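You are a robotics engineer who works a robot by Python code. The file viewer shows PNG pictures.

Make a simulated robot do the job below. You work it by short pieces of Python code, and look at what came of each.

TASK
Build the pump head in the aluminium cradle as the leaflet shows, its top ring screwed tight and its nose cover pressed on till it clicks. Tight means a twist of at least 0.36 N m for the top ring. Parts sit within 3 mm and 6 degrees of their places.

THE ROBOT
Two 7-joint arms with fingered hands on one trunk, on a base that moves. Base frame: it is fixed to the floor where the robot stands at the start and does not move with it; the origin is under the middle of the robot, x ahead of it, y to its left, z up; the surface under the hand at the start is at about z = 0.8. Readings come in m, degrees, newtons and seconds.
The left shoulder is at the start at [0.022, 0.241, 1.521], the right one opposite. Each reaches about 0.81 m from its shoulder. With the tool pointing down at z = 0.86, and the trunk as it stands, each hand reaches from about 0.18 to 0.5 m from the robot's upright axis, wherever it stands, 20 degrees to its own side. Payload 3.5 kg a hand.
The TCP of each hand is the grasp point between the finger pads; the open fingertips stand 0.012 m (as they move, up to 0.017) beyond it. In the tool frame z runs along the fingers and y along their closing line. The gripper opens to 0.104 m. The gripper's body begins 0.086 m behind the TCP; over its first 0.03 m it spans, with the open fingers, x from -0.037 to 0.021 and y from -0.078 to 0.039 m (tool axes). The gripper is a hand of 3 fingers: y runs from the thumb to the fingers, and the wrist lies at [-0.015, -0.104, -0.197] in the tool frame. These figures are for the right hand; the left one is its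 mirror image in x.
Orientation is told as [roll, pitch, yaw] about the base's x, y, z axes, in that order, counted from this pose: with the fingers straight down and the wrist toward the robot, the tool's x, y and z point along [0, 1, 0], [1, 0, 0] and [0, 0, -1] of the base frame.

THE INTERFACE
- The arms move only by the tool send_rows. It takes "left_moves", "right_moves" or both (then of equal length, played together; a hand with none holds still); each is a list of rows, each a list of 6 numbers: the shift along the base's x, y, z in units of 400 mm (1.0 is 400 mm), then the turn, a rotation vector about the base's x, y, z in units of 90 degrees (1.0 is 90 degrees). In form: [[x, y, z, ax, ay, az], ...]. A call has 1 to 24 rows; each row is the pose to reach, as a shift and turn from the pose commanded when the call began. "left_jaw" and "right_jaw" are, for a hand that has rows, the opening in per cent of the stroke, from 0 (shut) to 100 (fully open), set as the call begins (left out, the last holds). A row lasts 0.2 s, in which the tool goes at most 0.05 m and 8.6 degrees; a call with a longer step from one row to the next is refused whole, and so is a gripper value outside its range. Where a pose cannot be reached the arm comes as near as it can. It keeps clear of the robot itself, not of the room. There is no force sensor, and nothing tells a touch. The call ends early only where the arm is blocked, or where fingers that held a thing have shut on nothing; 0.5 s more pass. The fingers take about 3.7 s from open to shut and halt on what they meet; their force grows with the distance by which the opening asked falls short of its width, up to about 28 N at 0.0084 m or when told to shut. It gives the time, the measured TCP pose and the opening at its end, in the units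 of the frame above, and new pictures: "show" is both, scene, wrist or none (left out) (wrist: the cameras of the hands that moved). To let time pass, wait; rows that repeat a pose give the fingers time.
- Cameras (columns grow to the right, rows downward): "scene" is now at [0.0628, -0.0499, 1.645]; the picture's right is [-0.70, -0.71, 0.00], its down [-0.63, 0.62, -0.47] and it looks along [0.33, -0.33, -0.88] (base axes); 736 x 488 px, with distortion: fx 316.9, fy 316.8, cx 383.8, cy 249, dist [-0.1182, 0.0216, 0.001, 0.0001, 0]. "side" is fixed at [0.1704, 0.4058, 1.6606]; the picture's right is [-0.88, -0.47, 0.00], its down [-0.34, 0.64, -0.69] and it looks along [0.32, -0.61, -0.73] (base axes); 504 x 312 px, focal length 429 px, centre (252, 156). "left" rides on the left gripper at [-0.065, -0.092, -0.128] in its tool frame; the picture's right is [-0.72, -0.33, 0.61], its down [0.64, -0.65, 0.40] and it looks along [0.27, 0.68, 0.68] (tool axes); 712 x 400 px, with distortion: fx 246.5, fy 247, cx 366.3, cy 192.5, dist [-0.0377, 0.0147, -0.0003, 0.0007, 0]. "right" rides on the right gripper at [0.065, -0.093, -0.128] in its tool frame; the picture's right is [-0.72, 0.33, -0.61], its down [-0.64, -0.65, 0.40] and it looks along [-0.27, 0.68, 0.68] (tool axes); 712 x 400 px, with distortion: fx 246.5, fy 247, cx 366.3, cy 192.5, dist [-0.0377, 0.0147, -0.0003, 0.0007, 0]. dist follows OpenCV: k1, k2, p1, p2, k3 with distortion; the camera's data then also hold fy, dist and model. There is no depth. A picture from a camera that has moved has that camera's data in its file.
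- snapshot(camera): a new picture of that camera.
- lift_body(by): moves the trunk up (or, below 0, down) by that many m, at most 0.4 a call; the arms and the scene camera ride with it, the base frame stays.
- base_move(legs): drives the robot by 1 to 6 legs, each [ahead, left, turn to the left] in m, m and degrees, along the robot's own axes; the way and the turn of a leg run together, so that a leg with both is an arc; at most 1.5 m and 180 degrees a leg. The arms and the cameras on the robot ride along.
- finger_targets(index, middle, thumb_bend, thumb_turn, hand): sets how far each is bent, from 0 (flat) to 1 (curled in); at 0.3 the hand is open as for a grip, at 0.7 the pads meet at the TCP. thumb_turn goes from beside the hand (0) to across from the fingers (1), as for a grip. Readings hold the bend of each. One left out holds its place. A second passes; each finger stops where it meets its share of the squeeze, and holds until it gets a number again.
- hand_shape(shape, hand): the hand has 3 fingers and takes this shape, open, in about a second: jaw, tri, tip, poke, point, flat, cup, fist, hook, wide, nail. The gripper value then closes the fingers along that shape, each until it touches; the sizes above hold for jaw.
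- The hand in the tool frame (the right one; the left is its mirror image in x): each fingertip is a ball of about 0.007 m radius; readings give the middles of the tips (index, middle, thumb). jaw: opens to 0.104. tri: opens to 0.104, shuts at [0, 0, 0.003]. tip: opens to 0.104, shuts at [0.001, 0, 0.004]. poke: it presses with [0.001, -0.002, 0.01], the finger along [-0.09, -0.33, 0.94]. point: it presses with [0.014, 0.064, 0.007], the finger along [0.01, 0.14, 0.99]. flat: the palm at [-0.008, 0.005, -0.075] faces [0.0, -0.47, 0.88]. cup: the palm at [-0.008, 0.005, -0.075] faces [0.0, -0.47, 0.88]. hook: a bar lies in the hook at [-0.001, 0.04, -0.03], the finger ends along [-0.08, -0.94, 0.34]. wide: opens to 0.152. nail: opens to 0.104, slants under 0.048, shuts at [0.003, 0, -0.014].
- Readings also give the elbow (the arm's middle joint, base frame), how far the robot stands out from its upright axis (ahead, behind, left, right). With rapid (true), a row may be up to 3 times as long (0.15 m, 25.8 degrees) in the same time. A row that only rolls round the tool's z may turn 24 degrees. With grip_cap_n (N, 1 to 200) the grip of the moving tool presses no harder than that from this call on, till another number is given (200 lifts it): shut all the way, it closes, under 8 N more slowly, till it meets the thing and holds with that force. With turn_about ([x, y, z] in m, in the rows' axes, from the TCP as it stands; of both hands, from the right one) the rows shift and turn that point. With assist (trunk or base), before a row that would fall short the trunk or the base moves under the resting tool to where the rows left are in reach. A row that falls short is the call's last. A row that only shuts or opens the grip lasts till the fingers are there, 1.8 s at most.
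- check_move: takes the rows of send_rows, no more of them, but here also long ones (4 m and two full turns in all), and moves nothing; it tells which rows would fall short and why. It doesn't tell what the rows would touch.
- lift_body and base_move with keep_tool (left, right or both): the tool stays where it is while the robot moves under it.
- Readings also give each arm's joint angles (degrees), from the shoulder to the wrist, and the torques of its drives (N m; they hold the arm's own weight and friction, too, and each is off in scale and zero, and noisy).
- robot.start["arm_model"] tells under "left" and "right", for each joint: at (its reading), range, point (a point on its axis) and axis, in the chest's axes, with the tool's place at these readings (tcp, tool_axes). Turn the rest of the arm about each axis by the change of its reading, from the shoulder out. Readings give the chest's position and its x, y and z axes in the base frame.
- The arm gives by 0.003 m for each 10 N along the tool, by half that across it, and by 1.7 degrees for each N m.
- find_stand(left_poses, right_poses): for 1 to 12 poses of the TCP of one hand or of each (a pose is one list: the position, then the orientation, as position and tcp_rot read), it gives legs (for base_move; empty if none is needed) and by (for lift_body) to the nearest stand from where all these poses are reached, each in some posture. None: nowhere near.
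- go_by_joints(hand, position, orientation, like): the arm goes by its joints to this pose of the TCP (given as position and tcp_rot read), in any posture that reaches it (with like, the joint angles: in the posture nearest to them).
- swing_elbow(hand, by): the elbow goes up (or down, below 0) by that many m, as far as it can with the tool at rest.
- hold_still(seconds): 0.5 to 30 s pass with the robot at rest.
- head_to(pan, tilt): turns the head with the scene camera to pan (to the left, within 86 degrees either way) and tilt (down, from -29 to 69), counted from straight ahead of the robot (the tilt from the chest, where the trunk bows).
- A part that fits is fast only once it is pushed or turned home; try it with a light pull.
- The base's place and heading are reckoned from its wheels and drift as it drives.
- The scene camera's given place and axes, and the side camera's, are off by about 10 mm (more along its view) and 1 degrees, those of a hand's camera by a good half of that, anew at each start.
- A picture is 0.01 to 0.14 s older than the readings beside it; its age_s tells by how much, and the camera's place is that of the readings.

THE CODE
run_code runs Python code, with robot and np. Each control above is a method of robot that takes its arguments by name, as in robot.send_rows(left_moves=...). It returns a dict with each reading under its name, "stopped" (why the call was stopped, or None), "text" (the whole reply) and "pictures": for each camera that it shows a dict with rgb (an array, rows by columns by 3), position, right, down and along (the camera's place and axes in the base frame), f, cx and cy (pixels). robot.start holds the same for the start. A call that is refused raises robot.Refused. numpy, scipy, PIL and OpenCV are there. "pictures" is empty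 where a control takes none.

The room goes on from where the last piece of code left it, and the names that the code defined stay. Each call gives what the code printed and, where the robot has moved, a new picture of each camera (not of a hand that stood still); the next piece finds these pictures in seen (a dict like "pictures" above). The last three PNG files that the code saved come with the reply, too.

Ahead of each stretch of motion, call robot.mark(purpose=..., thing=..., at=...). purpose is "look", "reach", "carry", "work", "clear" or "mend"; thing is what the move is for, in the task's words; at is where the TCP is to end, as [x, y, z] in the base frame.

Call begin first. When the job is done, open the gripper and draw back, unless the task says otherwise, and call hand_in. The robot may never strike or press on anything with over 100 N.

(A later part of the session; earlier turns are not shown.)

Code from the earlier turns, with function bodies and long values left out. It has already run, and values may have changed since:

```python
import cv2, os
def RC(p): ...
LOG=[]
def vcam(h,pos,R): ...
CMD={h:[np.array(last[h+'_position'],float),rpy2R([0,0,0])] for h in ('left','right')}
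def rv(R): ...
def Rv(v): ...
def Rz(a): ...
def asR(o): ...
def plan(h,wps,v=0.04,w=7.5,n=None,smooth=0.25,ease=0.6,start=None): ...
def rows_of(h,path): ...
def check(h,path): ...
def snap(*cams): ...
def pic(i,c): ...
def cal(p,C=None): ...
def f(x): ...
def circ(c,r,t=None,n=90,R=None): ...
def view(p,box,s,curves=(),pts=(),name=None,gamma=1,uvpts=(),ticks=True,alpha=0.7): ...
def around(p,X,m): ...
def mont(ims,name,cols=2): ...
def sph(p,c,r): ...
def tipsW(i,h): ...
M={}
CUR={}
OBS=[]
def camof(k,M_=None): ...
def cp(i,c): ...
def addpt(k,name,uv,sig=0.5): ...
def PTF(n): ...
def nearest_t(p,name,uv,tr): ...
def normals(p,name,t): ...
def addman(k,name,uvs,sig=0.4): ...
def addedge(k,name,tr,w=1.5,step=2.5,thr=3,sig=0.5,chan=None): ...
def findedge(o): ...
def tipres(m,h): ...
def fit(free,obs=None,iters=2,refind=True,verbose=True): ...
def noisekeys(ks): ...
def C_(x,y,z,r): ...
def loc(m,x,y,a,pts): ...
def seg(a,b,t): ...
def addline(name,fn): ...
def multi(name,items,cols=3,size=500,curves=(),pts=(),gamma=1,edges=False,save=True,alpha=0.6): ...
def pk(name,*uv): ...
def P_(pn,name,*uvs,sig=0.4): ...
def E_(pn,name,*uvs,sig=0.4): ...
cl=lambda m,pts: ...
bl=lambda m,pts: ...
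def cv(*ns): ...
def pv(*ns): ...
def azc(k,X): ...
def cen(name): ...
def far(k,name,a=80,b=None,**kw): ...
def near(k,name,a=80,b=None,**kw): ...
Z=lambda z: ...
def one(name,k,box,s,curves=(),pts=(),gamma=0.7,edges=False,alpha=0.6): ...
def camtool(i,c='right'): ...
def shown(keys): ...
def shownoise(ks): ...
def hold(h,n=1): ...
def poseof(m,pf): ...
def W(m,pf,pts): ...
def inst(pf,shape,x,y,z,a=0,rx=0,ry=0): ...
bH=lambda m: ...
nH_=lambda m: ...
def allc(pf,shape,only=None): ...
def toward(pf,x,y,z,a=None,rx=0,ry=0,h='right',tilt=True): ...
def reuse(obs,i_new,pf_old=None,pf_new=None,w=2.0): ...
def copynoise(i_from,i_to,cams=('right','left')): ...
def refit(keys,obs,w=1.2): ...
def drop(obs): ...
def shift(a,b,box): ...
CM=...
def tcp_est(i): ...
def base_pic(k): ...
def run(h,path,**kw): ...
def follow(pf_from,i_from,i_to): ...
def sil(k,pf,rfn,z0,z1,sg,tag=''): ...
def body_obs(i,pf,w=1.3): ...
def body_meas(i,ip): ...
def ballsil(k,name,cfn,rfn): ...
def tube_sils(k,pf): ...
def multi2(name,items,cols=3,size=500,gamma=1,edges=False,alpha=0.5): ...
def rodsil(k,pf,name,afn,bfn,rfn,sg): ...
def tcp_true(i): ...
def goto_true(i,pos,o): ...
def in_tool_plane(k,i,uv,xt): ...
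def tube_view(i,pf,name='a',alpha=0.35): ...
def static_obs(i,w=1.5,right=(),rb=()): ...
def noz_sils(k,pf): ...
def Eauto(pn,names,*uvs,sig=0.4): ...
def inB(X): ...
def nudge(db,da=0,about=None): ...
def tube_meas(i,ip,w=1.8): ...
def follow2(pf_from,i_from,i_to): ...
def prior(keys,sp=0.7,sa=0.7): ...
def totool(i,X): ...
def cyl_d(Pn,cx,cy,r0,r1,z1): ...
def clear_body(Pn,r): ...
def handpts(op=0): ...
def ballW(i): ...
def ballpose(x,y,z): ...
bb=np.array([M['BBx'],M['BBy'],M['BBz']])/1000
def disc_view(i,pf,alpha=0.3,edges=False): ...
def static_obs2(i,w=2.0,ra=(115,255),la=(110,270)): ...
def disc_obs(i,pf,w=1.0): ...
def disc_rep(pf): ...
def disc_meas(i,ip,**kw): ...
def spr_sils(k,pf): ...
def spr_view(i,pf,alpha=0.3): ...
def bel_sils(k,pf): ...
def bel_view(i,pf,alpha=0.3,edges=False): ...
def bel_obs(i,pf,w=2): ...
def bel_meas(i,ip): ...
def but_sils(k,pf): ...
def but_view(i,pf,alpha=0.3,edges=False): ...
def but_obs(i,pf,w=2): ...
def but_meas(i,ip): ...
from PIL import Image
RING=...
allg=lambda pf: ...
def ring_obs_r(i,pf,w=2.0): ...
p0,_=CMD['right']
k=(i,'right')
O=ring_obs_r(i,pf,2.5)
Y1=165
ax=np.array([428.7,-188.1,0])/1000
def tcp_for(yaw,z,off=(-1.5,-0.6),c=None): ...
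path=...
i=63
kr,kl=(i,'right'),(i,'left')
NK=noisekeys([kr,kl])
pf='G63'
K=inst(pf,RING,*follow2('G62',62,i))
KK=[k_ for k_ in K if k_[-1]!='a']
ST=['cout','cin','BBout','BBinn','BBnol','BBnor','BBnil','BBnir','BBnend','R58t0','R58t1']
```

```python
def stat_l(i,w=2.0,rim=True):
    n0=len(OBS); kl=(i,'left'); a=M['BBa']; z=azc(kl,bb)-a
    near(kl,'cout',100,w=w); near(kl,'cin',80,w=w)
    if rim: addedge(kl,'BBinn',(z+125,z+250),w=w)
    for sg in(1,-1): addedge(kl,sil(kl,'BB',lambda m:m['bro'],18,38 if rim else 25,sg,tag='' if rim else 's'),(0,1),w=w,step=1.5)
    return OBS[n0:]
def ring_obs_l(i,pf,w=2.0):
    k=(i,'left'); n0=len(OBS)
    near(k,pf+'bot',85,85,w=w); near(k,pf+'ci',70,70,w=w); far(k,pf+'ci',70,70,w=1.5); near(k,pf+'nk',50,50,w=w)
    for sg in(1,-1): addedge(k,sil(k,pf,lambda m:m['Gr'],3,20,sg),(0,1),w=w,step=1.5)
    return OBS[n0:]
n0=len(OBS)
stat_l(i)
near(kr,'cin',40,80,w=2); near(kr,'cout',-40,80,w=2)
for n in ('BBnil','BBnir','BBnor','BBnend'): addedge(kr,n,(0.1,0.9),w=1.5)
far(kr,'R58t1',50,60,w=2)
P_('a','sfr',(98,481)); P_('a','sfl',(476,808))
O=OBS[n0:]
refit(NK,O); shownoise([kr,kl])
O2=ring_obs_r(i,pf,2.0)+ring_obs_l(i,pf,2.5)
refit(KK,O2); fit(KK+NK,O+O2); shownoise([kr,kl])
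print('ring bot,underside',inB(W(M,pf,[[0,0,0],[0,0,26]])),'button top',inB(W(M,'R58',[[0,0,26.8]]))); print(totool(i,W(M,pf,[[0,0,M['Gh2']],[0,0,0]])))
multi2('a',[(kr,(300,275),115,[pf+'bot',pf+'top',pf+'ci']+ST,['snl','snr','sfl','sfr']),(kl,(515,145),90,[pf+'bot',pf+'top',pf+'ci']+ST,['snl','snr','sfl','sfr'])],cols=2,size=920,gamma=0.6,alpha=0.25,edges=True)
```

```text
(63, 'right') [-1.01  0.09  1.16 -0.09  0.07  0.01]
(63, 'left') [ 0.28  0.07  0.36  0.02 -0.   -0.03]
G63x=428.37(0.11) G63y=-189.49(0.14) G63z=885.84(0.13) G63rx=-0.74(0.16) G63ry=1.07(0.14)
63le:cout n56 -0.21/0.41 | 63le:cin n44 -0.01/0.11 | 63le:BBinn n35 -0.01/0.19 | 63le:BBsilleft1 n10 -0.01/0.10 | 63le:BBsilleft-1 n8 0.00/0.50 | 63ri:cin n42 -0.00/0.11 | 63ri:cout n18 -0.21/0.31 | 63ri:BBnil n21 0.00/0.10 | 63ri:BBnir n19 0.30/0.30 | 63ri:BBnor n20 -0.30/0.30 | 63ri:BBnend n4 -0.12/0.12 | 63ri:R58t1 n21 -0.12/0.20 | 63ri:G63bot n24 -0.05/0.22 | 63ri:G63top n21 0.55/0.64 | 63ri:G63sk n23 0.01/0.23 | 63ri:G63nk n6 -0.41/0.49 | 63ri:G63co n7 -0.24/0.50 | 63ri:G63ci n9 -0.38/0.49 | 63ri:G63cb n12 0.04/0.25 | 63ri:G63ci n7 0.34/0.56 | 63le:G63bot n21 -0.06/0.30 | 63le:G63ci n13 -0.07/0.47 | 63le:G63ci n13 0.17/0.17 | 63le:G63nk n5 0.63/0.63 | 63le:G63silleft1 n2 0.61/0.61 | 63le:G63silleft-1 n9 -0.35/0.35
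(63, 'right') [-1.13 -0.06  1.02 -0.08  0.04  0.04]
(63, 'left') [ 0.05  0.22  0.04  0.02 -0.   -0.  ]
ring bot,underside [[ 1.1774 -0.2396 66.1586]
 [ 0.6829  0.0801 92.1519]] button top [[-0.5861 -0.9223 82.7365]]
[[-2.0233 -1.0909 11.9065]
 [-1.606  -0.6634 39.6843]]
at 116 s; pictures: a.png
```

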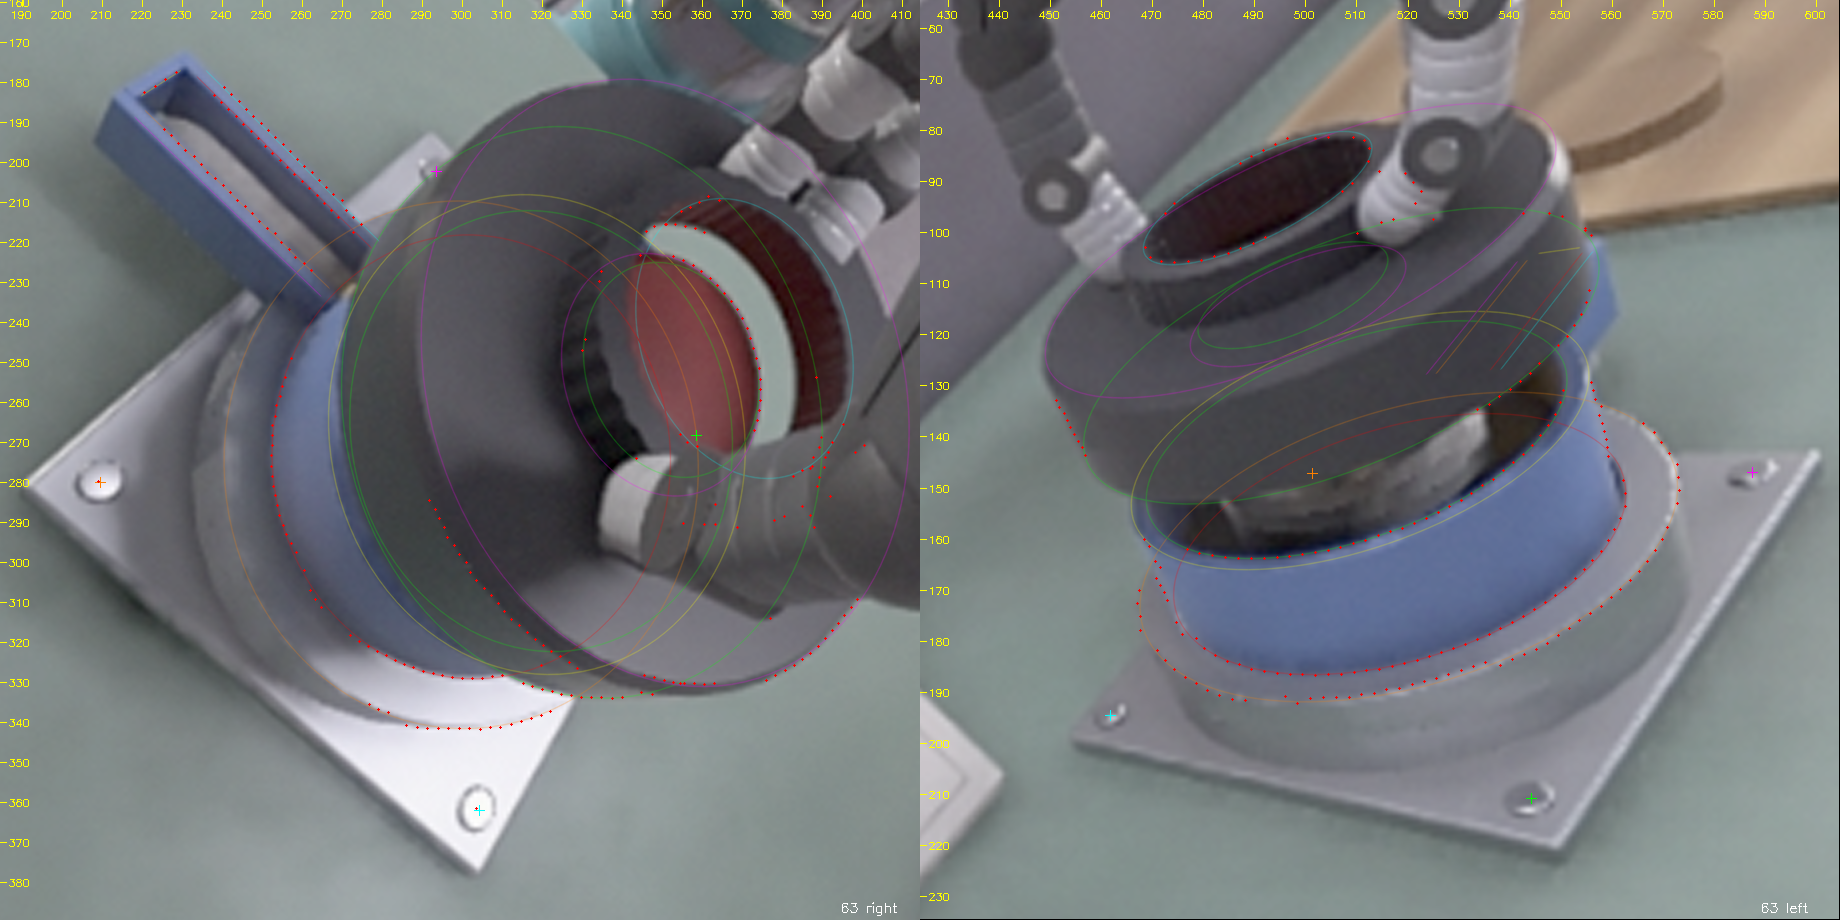

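```python
for o in O2: OBS[:]=[q for q in OBS if q is not o]
def ring_inst(pf,pose):
    pose=list(pose); pose[3]=0; K=inst(pf,RING,*pose); return [k_ for k_ in K if k_[-1]!='a']
refit(NK,O)
KK=ring_inst(pf,follow2('G62',62,i))
O2=ring_obs_r(i,pf,2.0)+ring_obs_l(i,pf,2.5)
refit(KK,O2); fit(KK+NK,O+O2); shownoise([kr,kl])
print('ring bot,underside',inB(W(M,pf,[[0,0,0],[0,0,26]])),'button top',inB(W(M,'R58',[[0,0,26.8]]))); print(totool(i,W(M,pf,[[0,0,M['Gh2']],[0,0,0]])))
multi2('a',[(kr,(300,275),115,[pf+'bot',pf+'top',pf+'ci']+ST,['snl','snr','sfl','sfr']),(kl,(515,145),90,[pf+'bot',pf+'top',pf+'ci']+ST,['snl','snr','sfl','sfr'])],cols=2,size=920,gamma=0.6,alpha=0.25,edges=True)
```

```text
G63x=428.73(0.10) G63y=-189.75(0.11) G63z=885.22(0.11) G63rx=0.01(0.11) G63ry=0.23(0.15)
63le:cout n56 -0.29/0.50 | 63le:cin n44 -0.00/0.10 | 63le:BBinn n35 -0.01/0.10 | 63le:BBsilleft1 n10 -0.06/0.11 | 63le:BBsilleft-1 n8 -0.01/0.54 | 63ri:cin n40 -0.12/0.14 | 63ri:cout n17 -0.33/0.36 | 63ri:BBnil n21 0.00/0.09 | 63ri:BBnir n19 0.20/0.20 | 63ri:BBnor n20 -0.30/0.30 | 63ri:BBnend n4 -0.41/0.41 | 63ri:R58t1 n21 -0.29/0.29 | 63ri:G63bot n67 -0.01/0.18 | 63ri:G63top n29 0.11/0.11 | 63ri:G63sk n14 0.29/0.29 | 63ri:G63nk n17 -0.28/0.29 | 63ri:G63co n22 0.12/0.22 | 63ri:G63ci n22 -0.19/0.21 | 63ri:G63cb n28 -0.11/0.11 | 63ri:G63ci n22 0.09/0.11 | 63le:G63bot n42 0.05/0.21 | 63le:G63ci n17 0.00/0.00 | 63le:G63ci n15 -0.10/0.30 | 63le:G63nk n18 -0.00/0.10 | 63le:G63silleft1 n4 0.59/0.59 | 63le:G63silleft-1 n9 -0.42/0.42
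(63, 'right') [-1.28  0.05  0.39 -0.14 -0.03  0.04]
(63, 'left') [ 0.31  0.17  0.23 -0.    0.02 -0.05]
ring bot,underside [[ 1.2818  0.1956 65.5324]
 [ 1.2452  0.2953 91.5322]] button top [[-0.5861 -0.9223 82.7365]]
[[-1.5768 -0.9047 12.996 ]
 [-1.6051 -0.8178 40.7801]]
at 116 s; pictures: a.png
```

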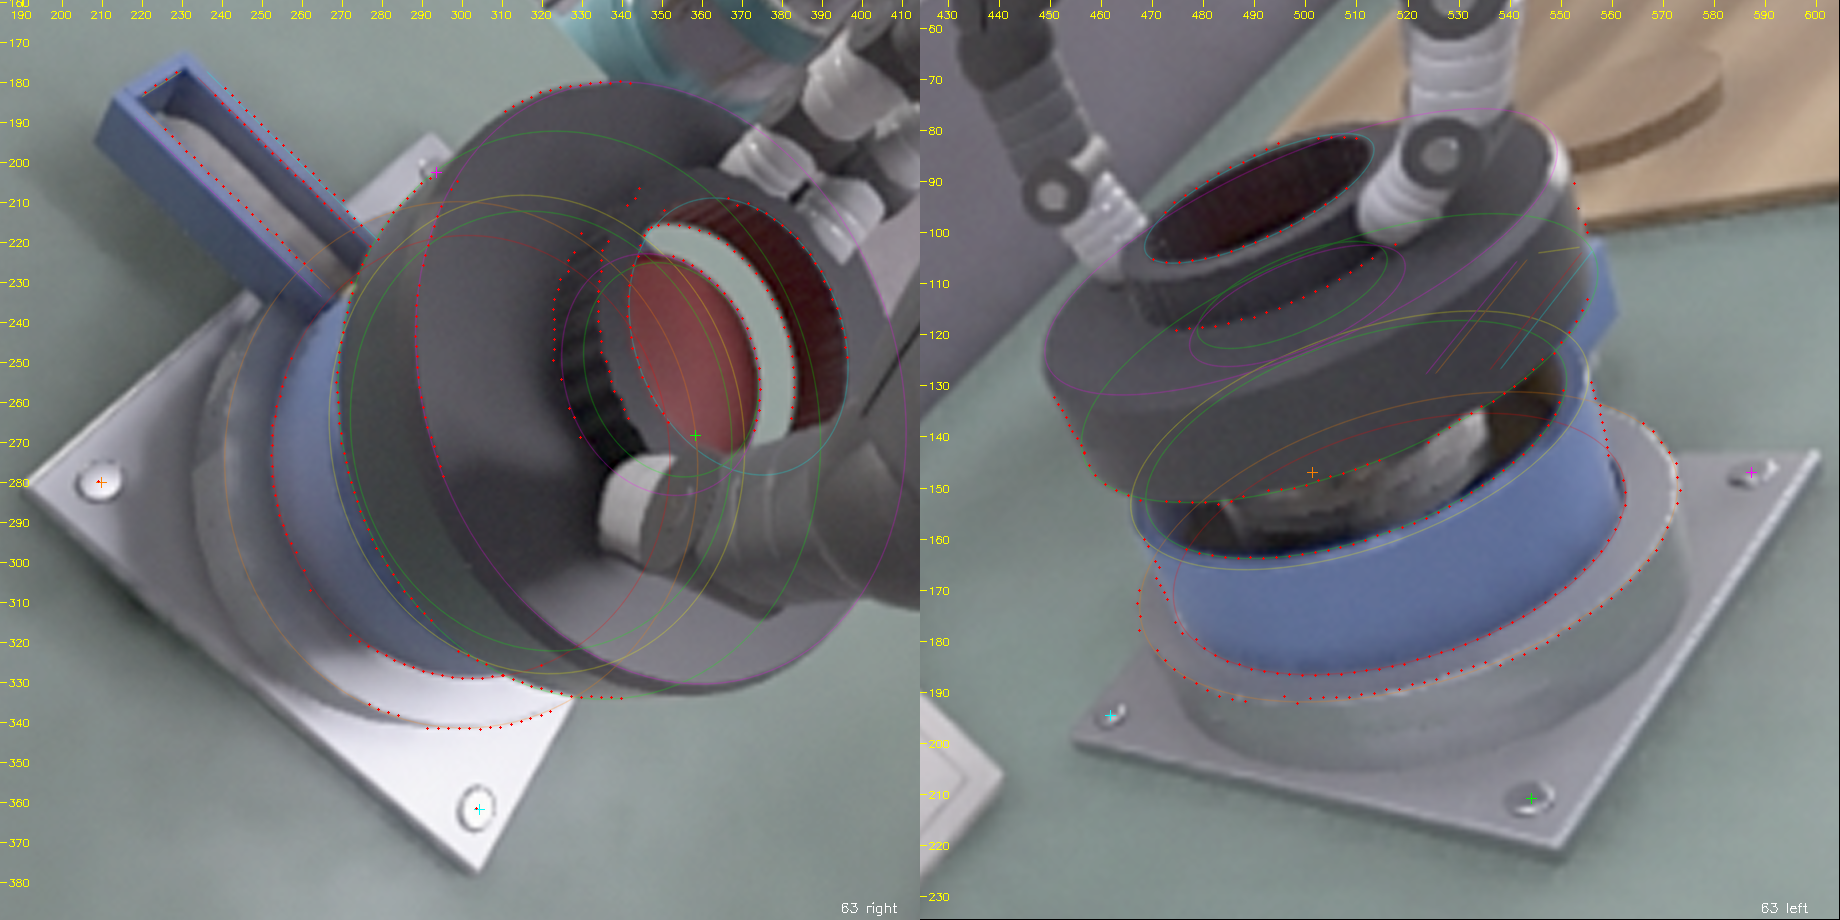

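```python
pa,Ra=nudge([-1.5,-0.8,-5]); pb,Rb=nudge([-1.4,-0.7,-19.5])
run('right',plan('right',[(pa,Ra,0.007),(pb,Rb,0.007)],smooth=0.1),tag='ring over button',show='wrist'); snap('left')
def stat_r165(i,w=2):
    n0=len(OBS); kr=(i,'right')
    near(kr,'cin',40,70,w=w); near(kr,'cout',-40,80,w=w)
    for n in ('BBnil','BBnir','BBnor','BBnend'): addedge(kr,n,(0.1,0.9),w=1.5)
    return OBS[n0:]
def ring_meas(i,ip,statr=stat_r165,rim=True,show=True):
    kr,kl=(i,'right'),(i,'left'); NK=copynoise(ip,i)
    O=stat_l(i,rim=rim)+(statr(i) if statr else []); refit(NK,O)
    pf='G%d'%i; KK=ring_inst(pf,follow2('G%d'%ip,ip,i)); print('pred',inB(W(M,pf,[[0,0,0]])))
    O2=ring_obs_r(i,pf,2.5)+ring_obs_l(i,pf,2.5); refit(KK,O2); fit(KK+NK,O+O2,verbose=False); shown(KK); shownoise([kr,kl])
    print('ring bot,underside',inB(W(M,pf,[[0,0,0],[0,0,26]]))); print('in tool',totool(i,W(M,pf,[[0,0,M['Gh2']],[0,0,0]])))
    if show: multi2('a',[(kr,(305,270),115,[pf+'bot',pf+'top',pf+'ci']+ST,['snl','snr','sfl','sfr']),(kl,(515,150),80,[pf+'bot',pf+'top',pf+'ci']+ST,['snl','snr','sfl','sfr'])],cols=2,size=920,gamma=0.6,alpha=0.2,edges=True)
ring_meas(64,63,rim=False)
```

```text
LOG 64 ring over button rows 4 cmd [ 0.4276 -0.1878  0.9065] [  0.   0. 165.] err mm [ 0.6 -0.6  0.1]
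t=117.7 stopped=None
 right pos [0.4282, -0.1884, 0.9066] rot [0.1, 0.1, 164.6] w 0.0493 q [84.3, 30.9, -96.9, 74.6, 115.3, -94.6, -122.4]
   tips [[0.0071, 0.0318, 0.0042], [-0.0114, 0.0306, 0.0044], [-0.0007, -0.035, 0.0031]] bend [0.51, 0.51, 0.52, 1.0]
   tq [10.73, 2.32, 6.01, 1.07, 0.52, -0.35, -0.16]
 chest [0.0367, 0.0002, 1.2407] base [-0.0013, 0.0015, -0.1]
pred [[-1.1227 -0.1906 45.4164]]
G64x=429.5 G64y=-187.5 G64z=865.5 G64rx=-0.1 G64ry=0.2
(64, 'right') [-0.59 -0.11 -0.08 -0.1  -0.03  0.01]
(64, 'left') [-0.05  0.32 -0.25 -0.01  0.03 -0.03]
ring bot,underside [[-1.0784  0.0407 45.8307]
 [-1.1558  0.0931 71.8305]]
in tool [[-1.6784 -0.836  13.2013]
 [-1.6679 -0.7996 40.9856]]
at 118 s; pictures: scene, right, side, a.png
```

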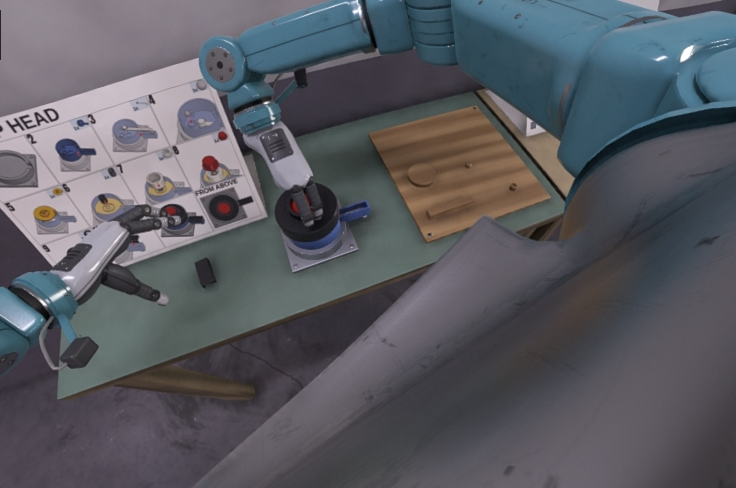

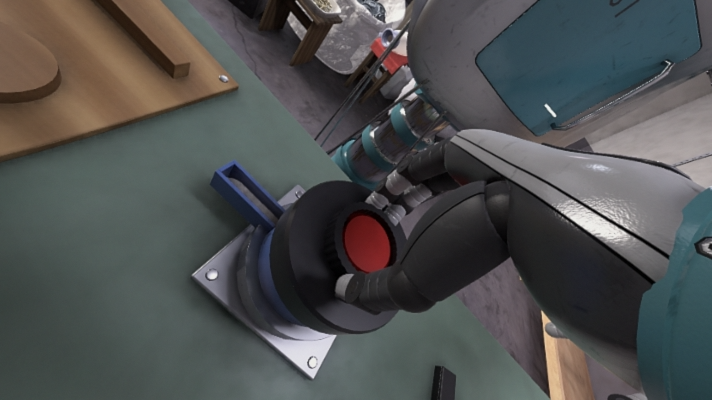

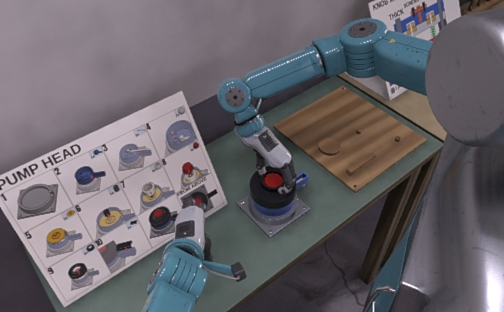

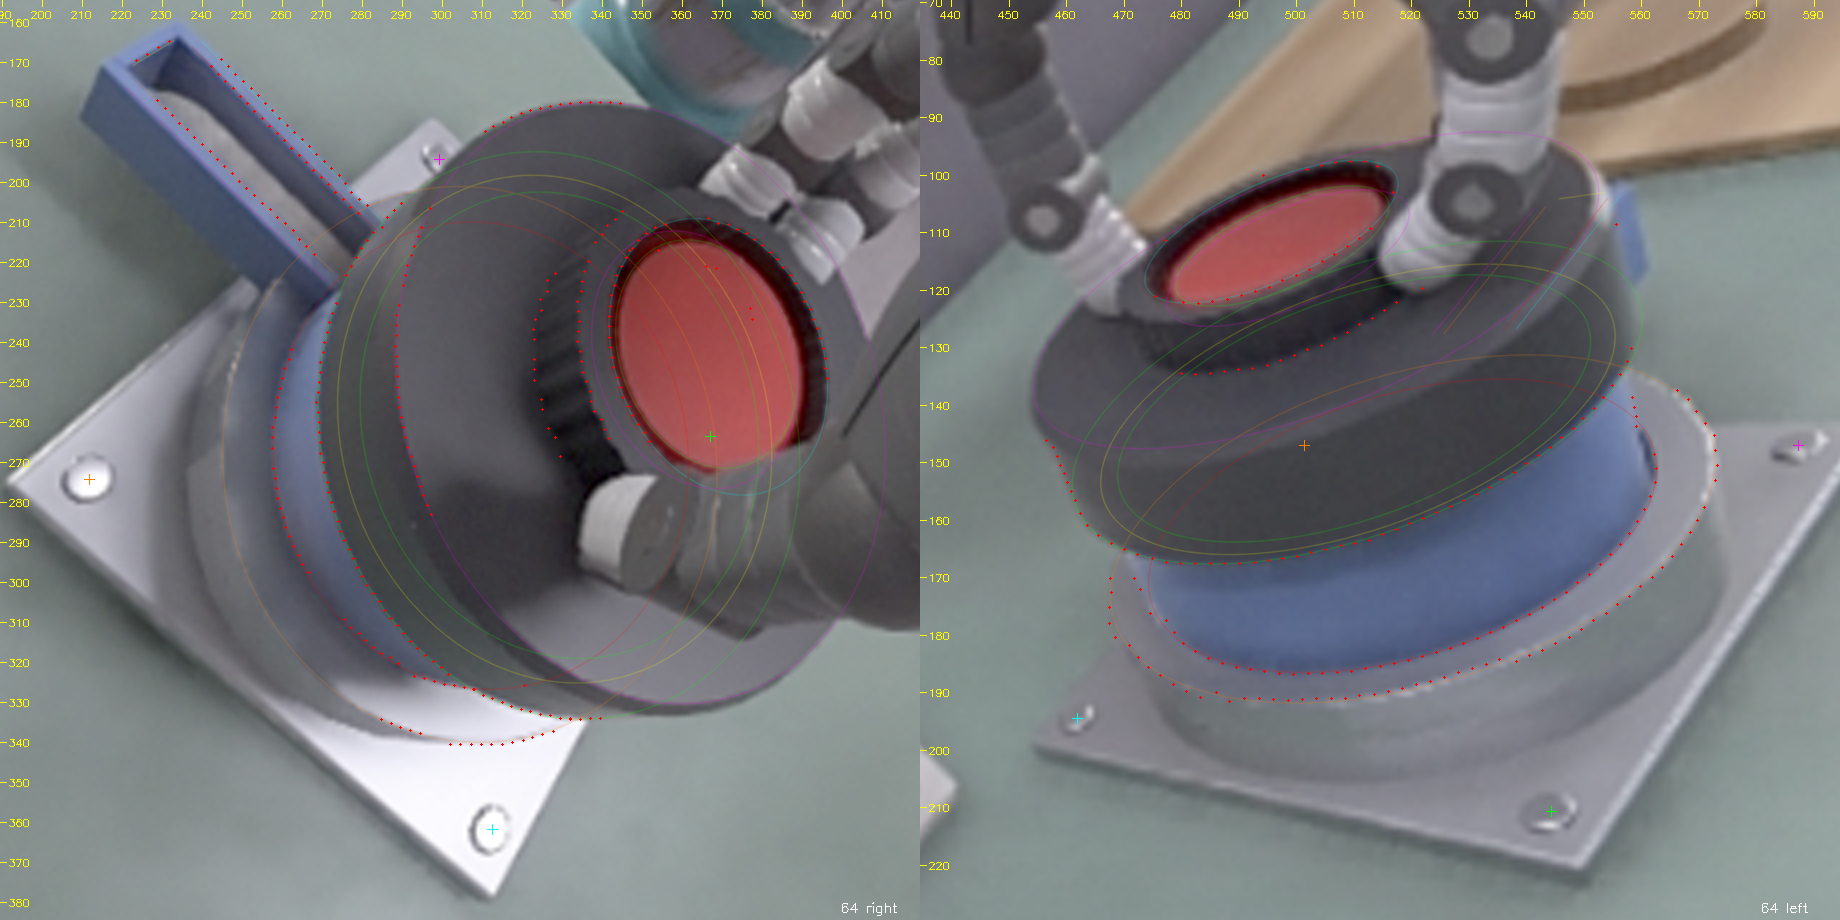

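```python
pa,Ra=nudge([1.0,-0.05,-1.5]); pb,Rb=nudge([1.0,-0.05,-8.5])
run('right',plan('right',[(pa,Ra,0.002),(pb,Rb,0.004)],smooth=0.0,ease=1),tag='ring on rim',show='wrist'); snap('left')
ring_meas(65,64,rim=False)
```

```text
LOG 65 ring on rim rows 3 cmd [ 0.4272 -0.1887  0.898 ] [  0.   0. 165.] err mm [0.4 0.3 2.9]
t=118.6 stopped=None
 right pos [0.4276, -0.1884, 0.9009] rot [0.0, 0.1, 164.6] w 0.0493 q [83.5, 30.8, -97.0, 74.2, 114.8, -94.2, -123.0]
   tips [[0.0071, 0.0318, 0.0042], [-0.0114, 0.0306, 0.0044], [-0.0001, -0.0353, 0.0035]] bend [0.51, 0.51, 0.5, 1.0]
   tq [9.23, 1.05, 5.0, 0.27, 0.03, -0.1, -0.26]
 chest [0.0363, 0.0003, 1.2408] base [-0.0013, 0.0015, -0.1]
pred [[ 0.0355 -0.84   38.2463]]
G65x=428.3 G65y=-188.6 G65z=858.8 G65rx=-0.1 G65ry=0.6
(65, 'right') [-1.01 -0.03 -0.07 -0.18  0.06  0.17]
(65, 'left') [ 0.17  0.14  0.08  0.01  0.03 -0.07]
ring bot,underside [[ 0.3705 -0.6763 39.1187]
 [ 0.2203 -0.4603 65.1174]]
in tool [[-1.6014 -0.9244 12.9438]
 [-1.4877 -0.6795 40.7267]]
at 119 s; pictures: scene, right, side, a.png
```

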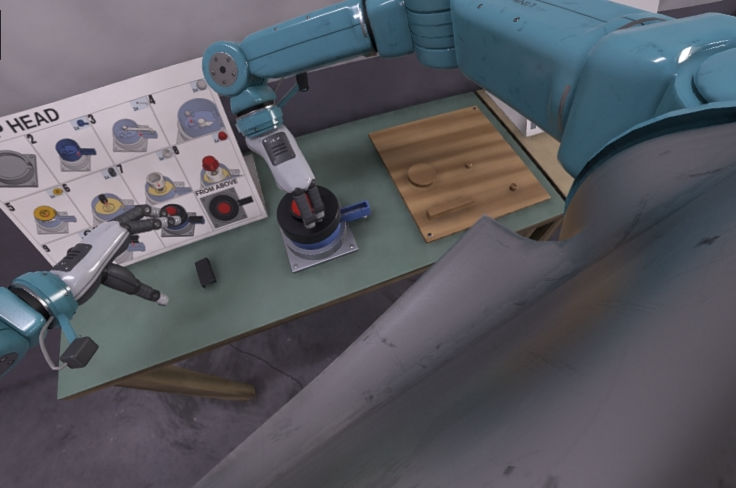

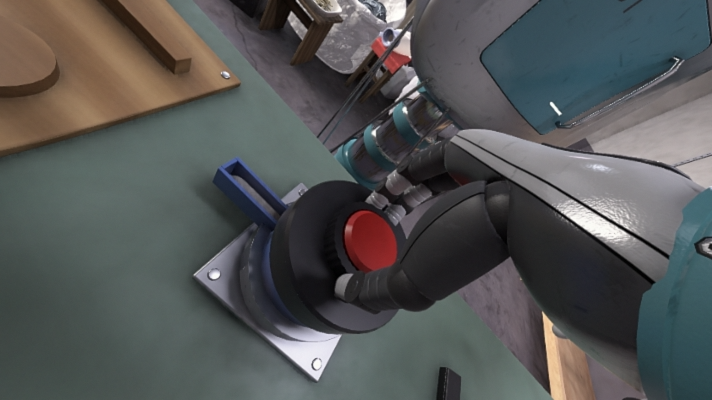

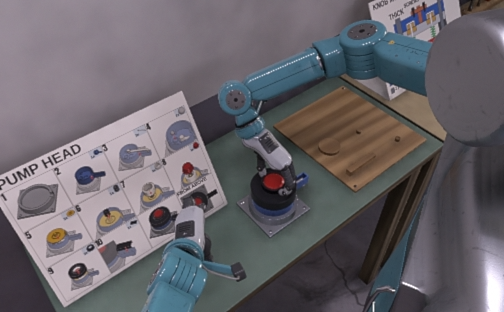

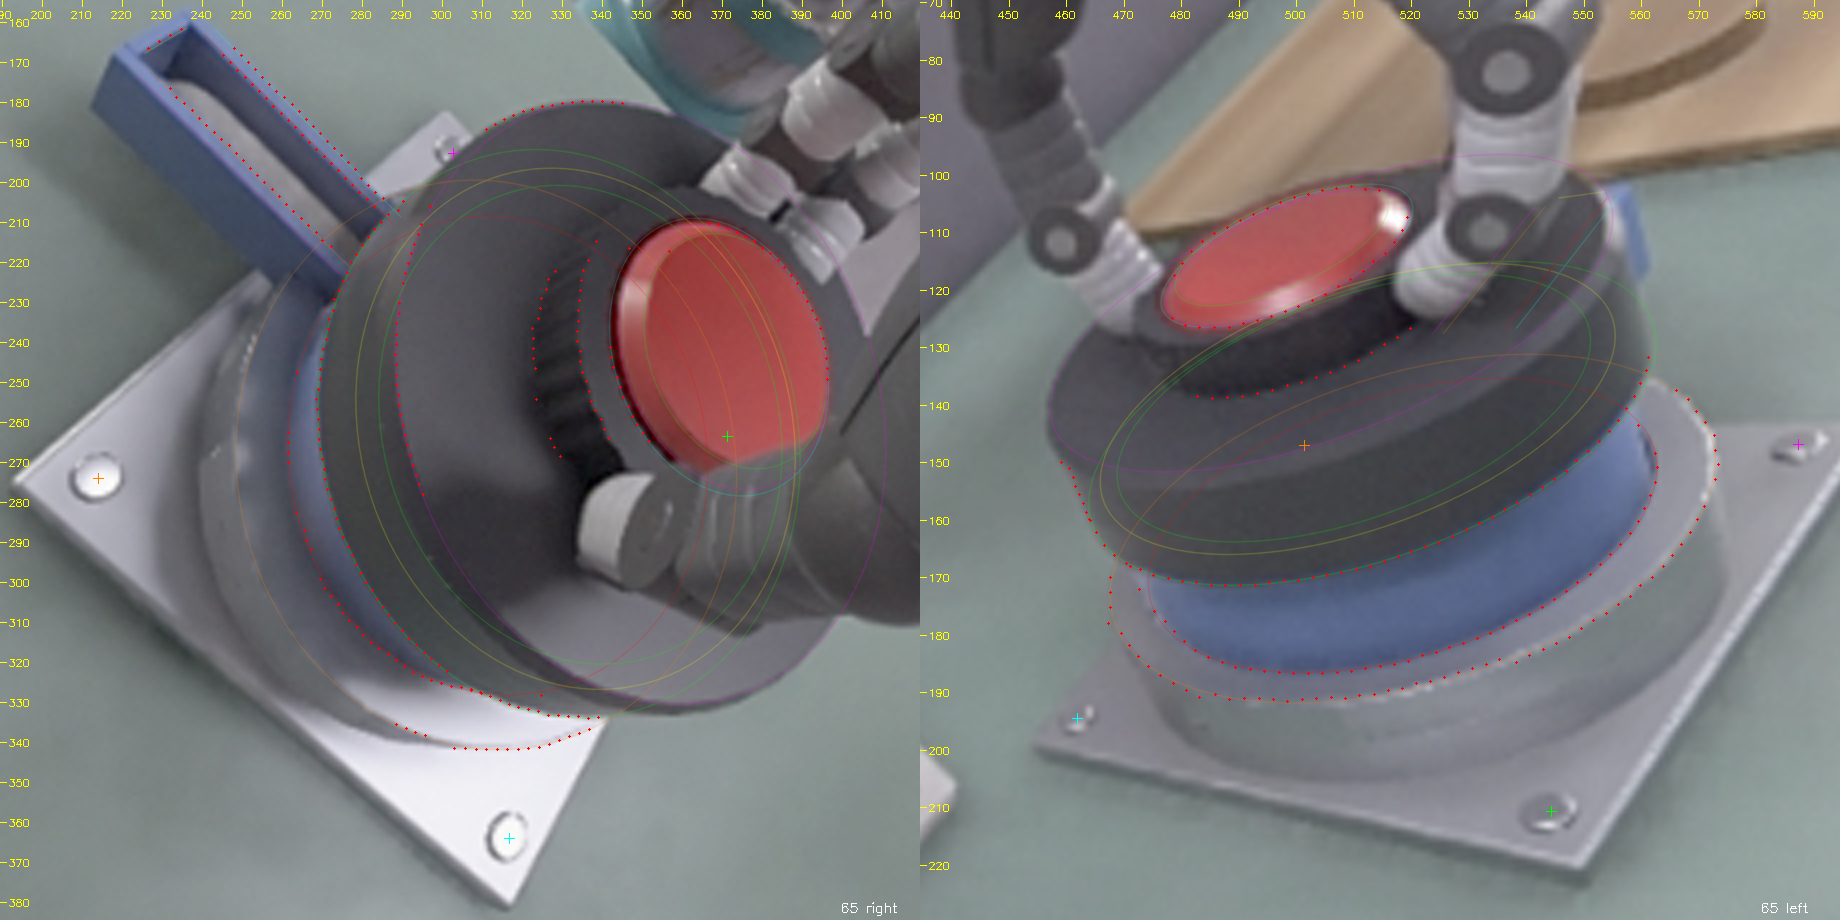

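```python
for j in sorted(CM):
    if 'right' in LOG[j][2] and 'n%dright0'%j in M and abs(CM[j][0][0]-0.428)<0.02 and abs(CM[j][0][1]+0.188)<0.03:
        t,R=tcp_true(j); print(j,LOG[j][0],LOG[j][1]['right_tcp_rot'],'true-cmd',((t-CM[j][0])*1000).round(1),'read-cmd',((np.array(LOG[j][1]['right_position'])-CM[j][0])*1000).round(1))
```

```text
7 body above cradle [0.0, 0.3, 102.9] true-cmd [ 0.6 -0.5 -0.1] read-cmd [ 0.5 -0.3  1.7]
8 body at rim [-0.8, -0.3, 102.1] true-cmd [ 0.4 -1.   0.5] read-cmd [-0.5 -1.4 -0.4]
9 body level [1.6, -2.6, 103.4] true-cmd [ 0.1 -1.  -0. ] read-cmd [-0.  -0.6  0.3]
10 body in [1.4, -2.8, 103.4] true-cmd [ 0.1 -0.2  3.5] read-cmd [0.3 0.1 4.5]
16 tube above body [-0.3, 0.0, -15.4] true-cmd [-0.1  0.4 -0.3] read-cmd [-0.7 -0.6  0.4]
17 tube at mouth [-0.3, 0.0, -15.4] true-cmd [ 0.6  0.3 -0.4] read-cmd [-1.5  0.4  0.7]
18 tube in channel [-0.3, 0.0, -16.0] true-cmd [0.4 0.8 0.4] read-cmd [-0.2 -0.2 -0.1]
19 tube down [-0.2, -0.3, -16.1] true-cmd [1.  0.2 0.7] read-cmd [ 0.7 -0.1  2.1]
20 tube released [-0.1, -0.2, -16.0] true-cmd [ 0.6 -0.2  0.4] read-cmd [-0.3 -0.2  1.3]
25 ball above body [24.9, -2.7, -23.4] true-cmd [ 1.1 -0.4 -0.6] read-cmd [ 1.8  1.6 -1.1]
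26 ball low [27.7, -2.7, -24.3] true-cmd [ 1.2 -1.1  0.4] read-cmd [ 1.7 -0.2  0.2]
28 ball released [21.8, -2.1, -23.6] true-cmd [ 1.4 -1.5 -0.4] read-cmd [ 0.3 -0.5  0.8]
33 disc above body [-0.2, 0.1, -51.2] true-cmd [ 1.6 -0.4  0.4] read-cmd [ 0.5 -1.  -0. ]
34 disc at rim [0.8, -0.6, -49.8] true-cmd [ 1.  -0.   0.7] read-cmd [ 1.  -0.7  0.4]
35 disc entered [0.8, -0.7, -49.8] true-cmd [ 1.  -0.1 -0. ] read-cmd [-0.1  0.4  0.2]
36 disc down [1.1, -0.6, -50.0] true-cmd [1.3 0.5 2.2] read-cmd [0.1 1.7 1.5]
37 disc released [0.2, -0.2, -38.9] true-cmd [ 0.4  0.6 -0.1] read-cmd [0.9 0.4 1.3]
41 spring above post [-0.2, 0.3, -14.2] true-cmd [0.8 0.4 0.1] read-cmd [0.1 0.6 0.2]
42 spring at post [1.8, 1.8, -14.1] true-cmd [ 1.1 -0.4 -0.3] read-cmd [ 0.2 -0.8 -0.6]
43 spring down [1.8, 1.7, -14.0] true-cmd [ 1.7 -0.2 -0.1] read-cmd [ 0.8 -0.3  0.2]
44 spring released [-0.2, 0.1, -15.0] true-cmd [ 0.5 -0.5 -1.8] read-cmd [ 0.8 -0.5 -0.8]
48 bellows above [0.1, -0.1, -14.2] true-cmd [ 0.9 -0.8  0. ] read-cmd [ 0.8 -0.6  0.4]
49 bellows down [0.0, -0.1, -14.2] true-cmd [0.6 0.1 0.7] read-cmd [ 0.6 -0.6  0.7]
51 bellows released [0.1, -0.1, -14.2] true-cmd [ 1.4  0.2 -0.9] read-cmd [ 1.   0.5 -1.3]
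55 button above [0.1, -0.1, -13.7] true-cmd [ 1.4 -0.4  0.7] read-cmd [ 1.5 -0.3  1.4]
56 button down [2.7, -0.5, -14.1] true-cmd [ 1.2 -0.2  1.4] read-cmd [1.6 0.8 1.2]
58 button released [0.1, 0.2, -14.2] true-cmd [-0.  -0.   0.1] read-cmd [-0.4 -0.4  0.2]
63 ring above [0.1, 0.1, 164.7] true-cmd [-0.2 -1.6  0. ] read-cmd [-0.1 -0.9  0.8]
64 ring over button [0.1, 0.1, 164.6] true-cmd [ 0.7 -1.   0. ] read-cmd [ 0.6 -0.6  0.1]
65 ring on rim [0.0, 0.1, 164.6] true-cmd [ 0.1 -1.1  1.5] read-cmd [0.4 0.3 2.9]
at 119 s; pictures: none, as the robot has not moved
```

```python
AX=np.array([428.5,-188.6])/1000
def corr(yaw): return np.array([np.interp(yaw,[-50,-14,103,165],[1.1,0.9,0.4,0.1]),np.interp(yaw,[-50,-14,103,165],[-0.1,-0.1,-0.8,-1.2]),0])/1000
def spin(y0,y1,z0,z1,step=12,off=(-1.6,-0.9),ease=0.6):
    N=int(np.ceil(abs(y1-y0)/step+2*(1-ease))); st=np.ones(N)
    if N>2: st[0]=st[-1]=ease
    return [(tcp_for(y0+(y1-y0)*u,z0+(z1-z0)*u,off,AX)-corr(y0+(y1-y0)*u),asR(y0+(y1-y0)*u)) for u in np.cumsum(st)/st.sum()]
print(tcp_for(165,0.898,(-1.6,-0.9),AX)-corr(165),CMD['right'][0])
path=spin(165,-45,0.898,0.8957)
check('right',path)
robot.mark(purpose='work',thing='top ring',at=[float(x) for x in path[-1][0]])
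try:
    run('right',path,tag='screw 1',show='both'); snap('left')
except robot.Refused as e: print('refused',e)
```

```text
[ 0.4271 -0.1887  0.898 ] [ 0.4272 -0.1887  0.898 ]
every row is in reach
right fingertips at the last pose, as now bent (base frame): [[0.458, -0.206, 0.892], [0.444, -0.218, 0.892], [0.405, -0.163, 0.893]]
LOG 66 screw 1 rows 19 cmd [ 0.4292 -0.188   0.8957] [  0.   0. -45.] err mm [1.  0.2 3.3]
t=122.9 stopped=None
 right pos [0.4302, -0.1878, 0.899] rot [0.1, 0.0, -44.9] w 0.05 q [63.2, 36.4, -82.7, 119.4, 29.4, -112.1, 119.0]
   tips [[0.0067, 0.0322, 0.0044], [-0.0114, 0.0306, 0.0044], [-0.0001, -0.0353, 0.0035]] bend [0.51, 0.52, 0.5, 1.0]
   tq [6.86, 1.86, 3.89, 1.64, -0.14, 0.13, -0.17]
 chest [0.0362, 0.001, 1.2405] base [-0.0013, 0.0015, -0.1]
at 123 s; pictures: scene, right, side
```

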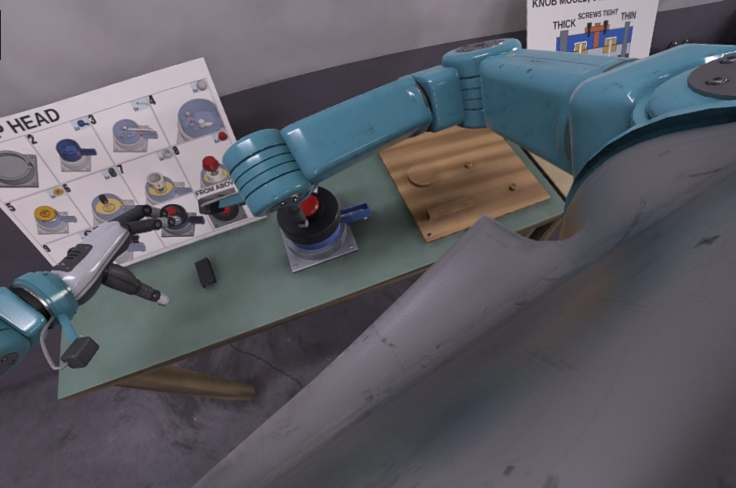

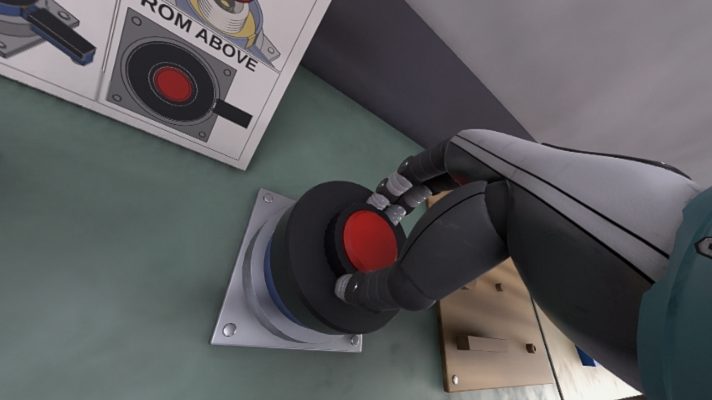

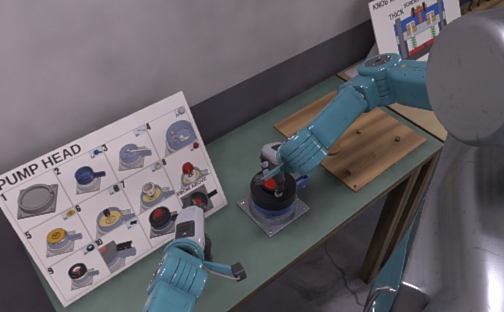

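```python
def stat_rm45(i,w=2.5):
    n0=len(OBS); kr=(i,'right')
    near(kr,'cin',40,40,w=w); near(kr,'cout',70,70,w=w)
    return OBS[n0:]
def ring_meas(i,ip,statr=stat_r165,rim=False,show=True,dz=0,keepnoise=False):
    kr,kl=(i,'right'),(i,'left'); NK=copynoise(ip,i) if keepnoise else noisekeys([kr,kl])
    O=stat_l(i,rim=rim)+(statr(i) if statr else []); refit(NK,O)
    pf='G%d'%i; pp='G%d'%ip; KK=ring_inst(pf,[M[pp+'x'],M[pp+'y'],M[pp+'z']+dz,0,0,0])
    O2=ring_obs_r(i,pf,2.5)+ring_obs_l(i,pf,2.5); refit(KK+NK,O+O2); shown(KK); shownoise([kr,kl])
    print('ring bot,underside',inB(W(M,pf,[[0,0,0],[0,0,26]]))); print('in tool',totool(i,W(M,pf,[[0,0,M['Gh2']],[0,0,0]])))
    if show: multi2('a',[(kr,(305,270),115,[pf+'bot',pf+'top',pf+'ci']+ST,['snl','snr','sfl','sfr']),(kl,(515,150),80,[pf+'bot',pf+'top',pf+'ci']+ST,['snl','snr','sfl','sfr'])],cols=2,size=920,gamma=0.6,alpha=0.2,edges=True)
ring_meas(66,65,stat_rm45,dz=-1.8)
def enh(j,box=(260,170,420,340),s=4,lo=15,hi=90,cam='right'):
    im=LOG[j][2][cam]['rgb'][box[1]:box[3],box[0]:box[2]].astype(float)
    im=np.clip((im-lo)/(hi-lo),0,1)**0.8*255
    return cv2.resize(im.astype(np.uint8),None,fx=s,fy=s,interpolation=cv2.INTER_CUBIC)
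Image.fromarray(np.hstack([enh(62),enh(65),enh(66)])).save('b.png')
```

```text
G66x=428.6 G66y=-188.3 G66z=858.1 G66rx=-0.7 G66ry=-0.1
(66, 'right') [-0.6  -0.32  0.15 -0.04 -0.1   0.07]
(66, 'left') [ 0.62 -0.33  0.74  0.05 -0.02 -0.08]
ring bot,underside [[ 0.0378 -0.4797 38.4087]
 [-0.2158 -0.6408 64.4069]]
in tool [[-1.9417 -1.0668 12.8814]
 [-2.1311 -0.8459 40.6641]]
at 123 s; pictures: a.png, b.png
```

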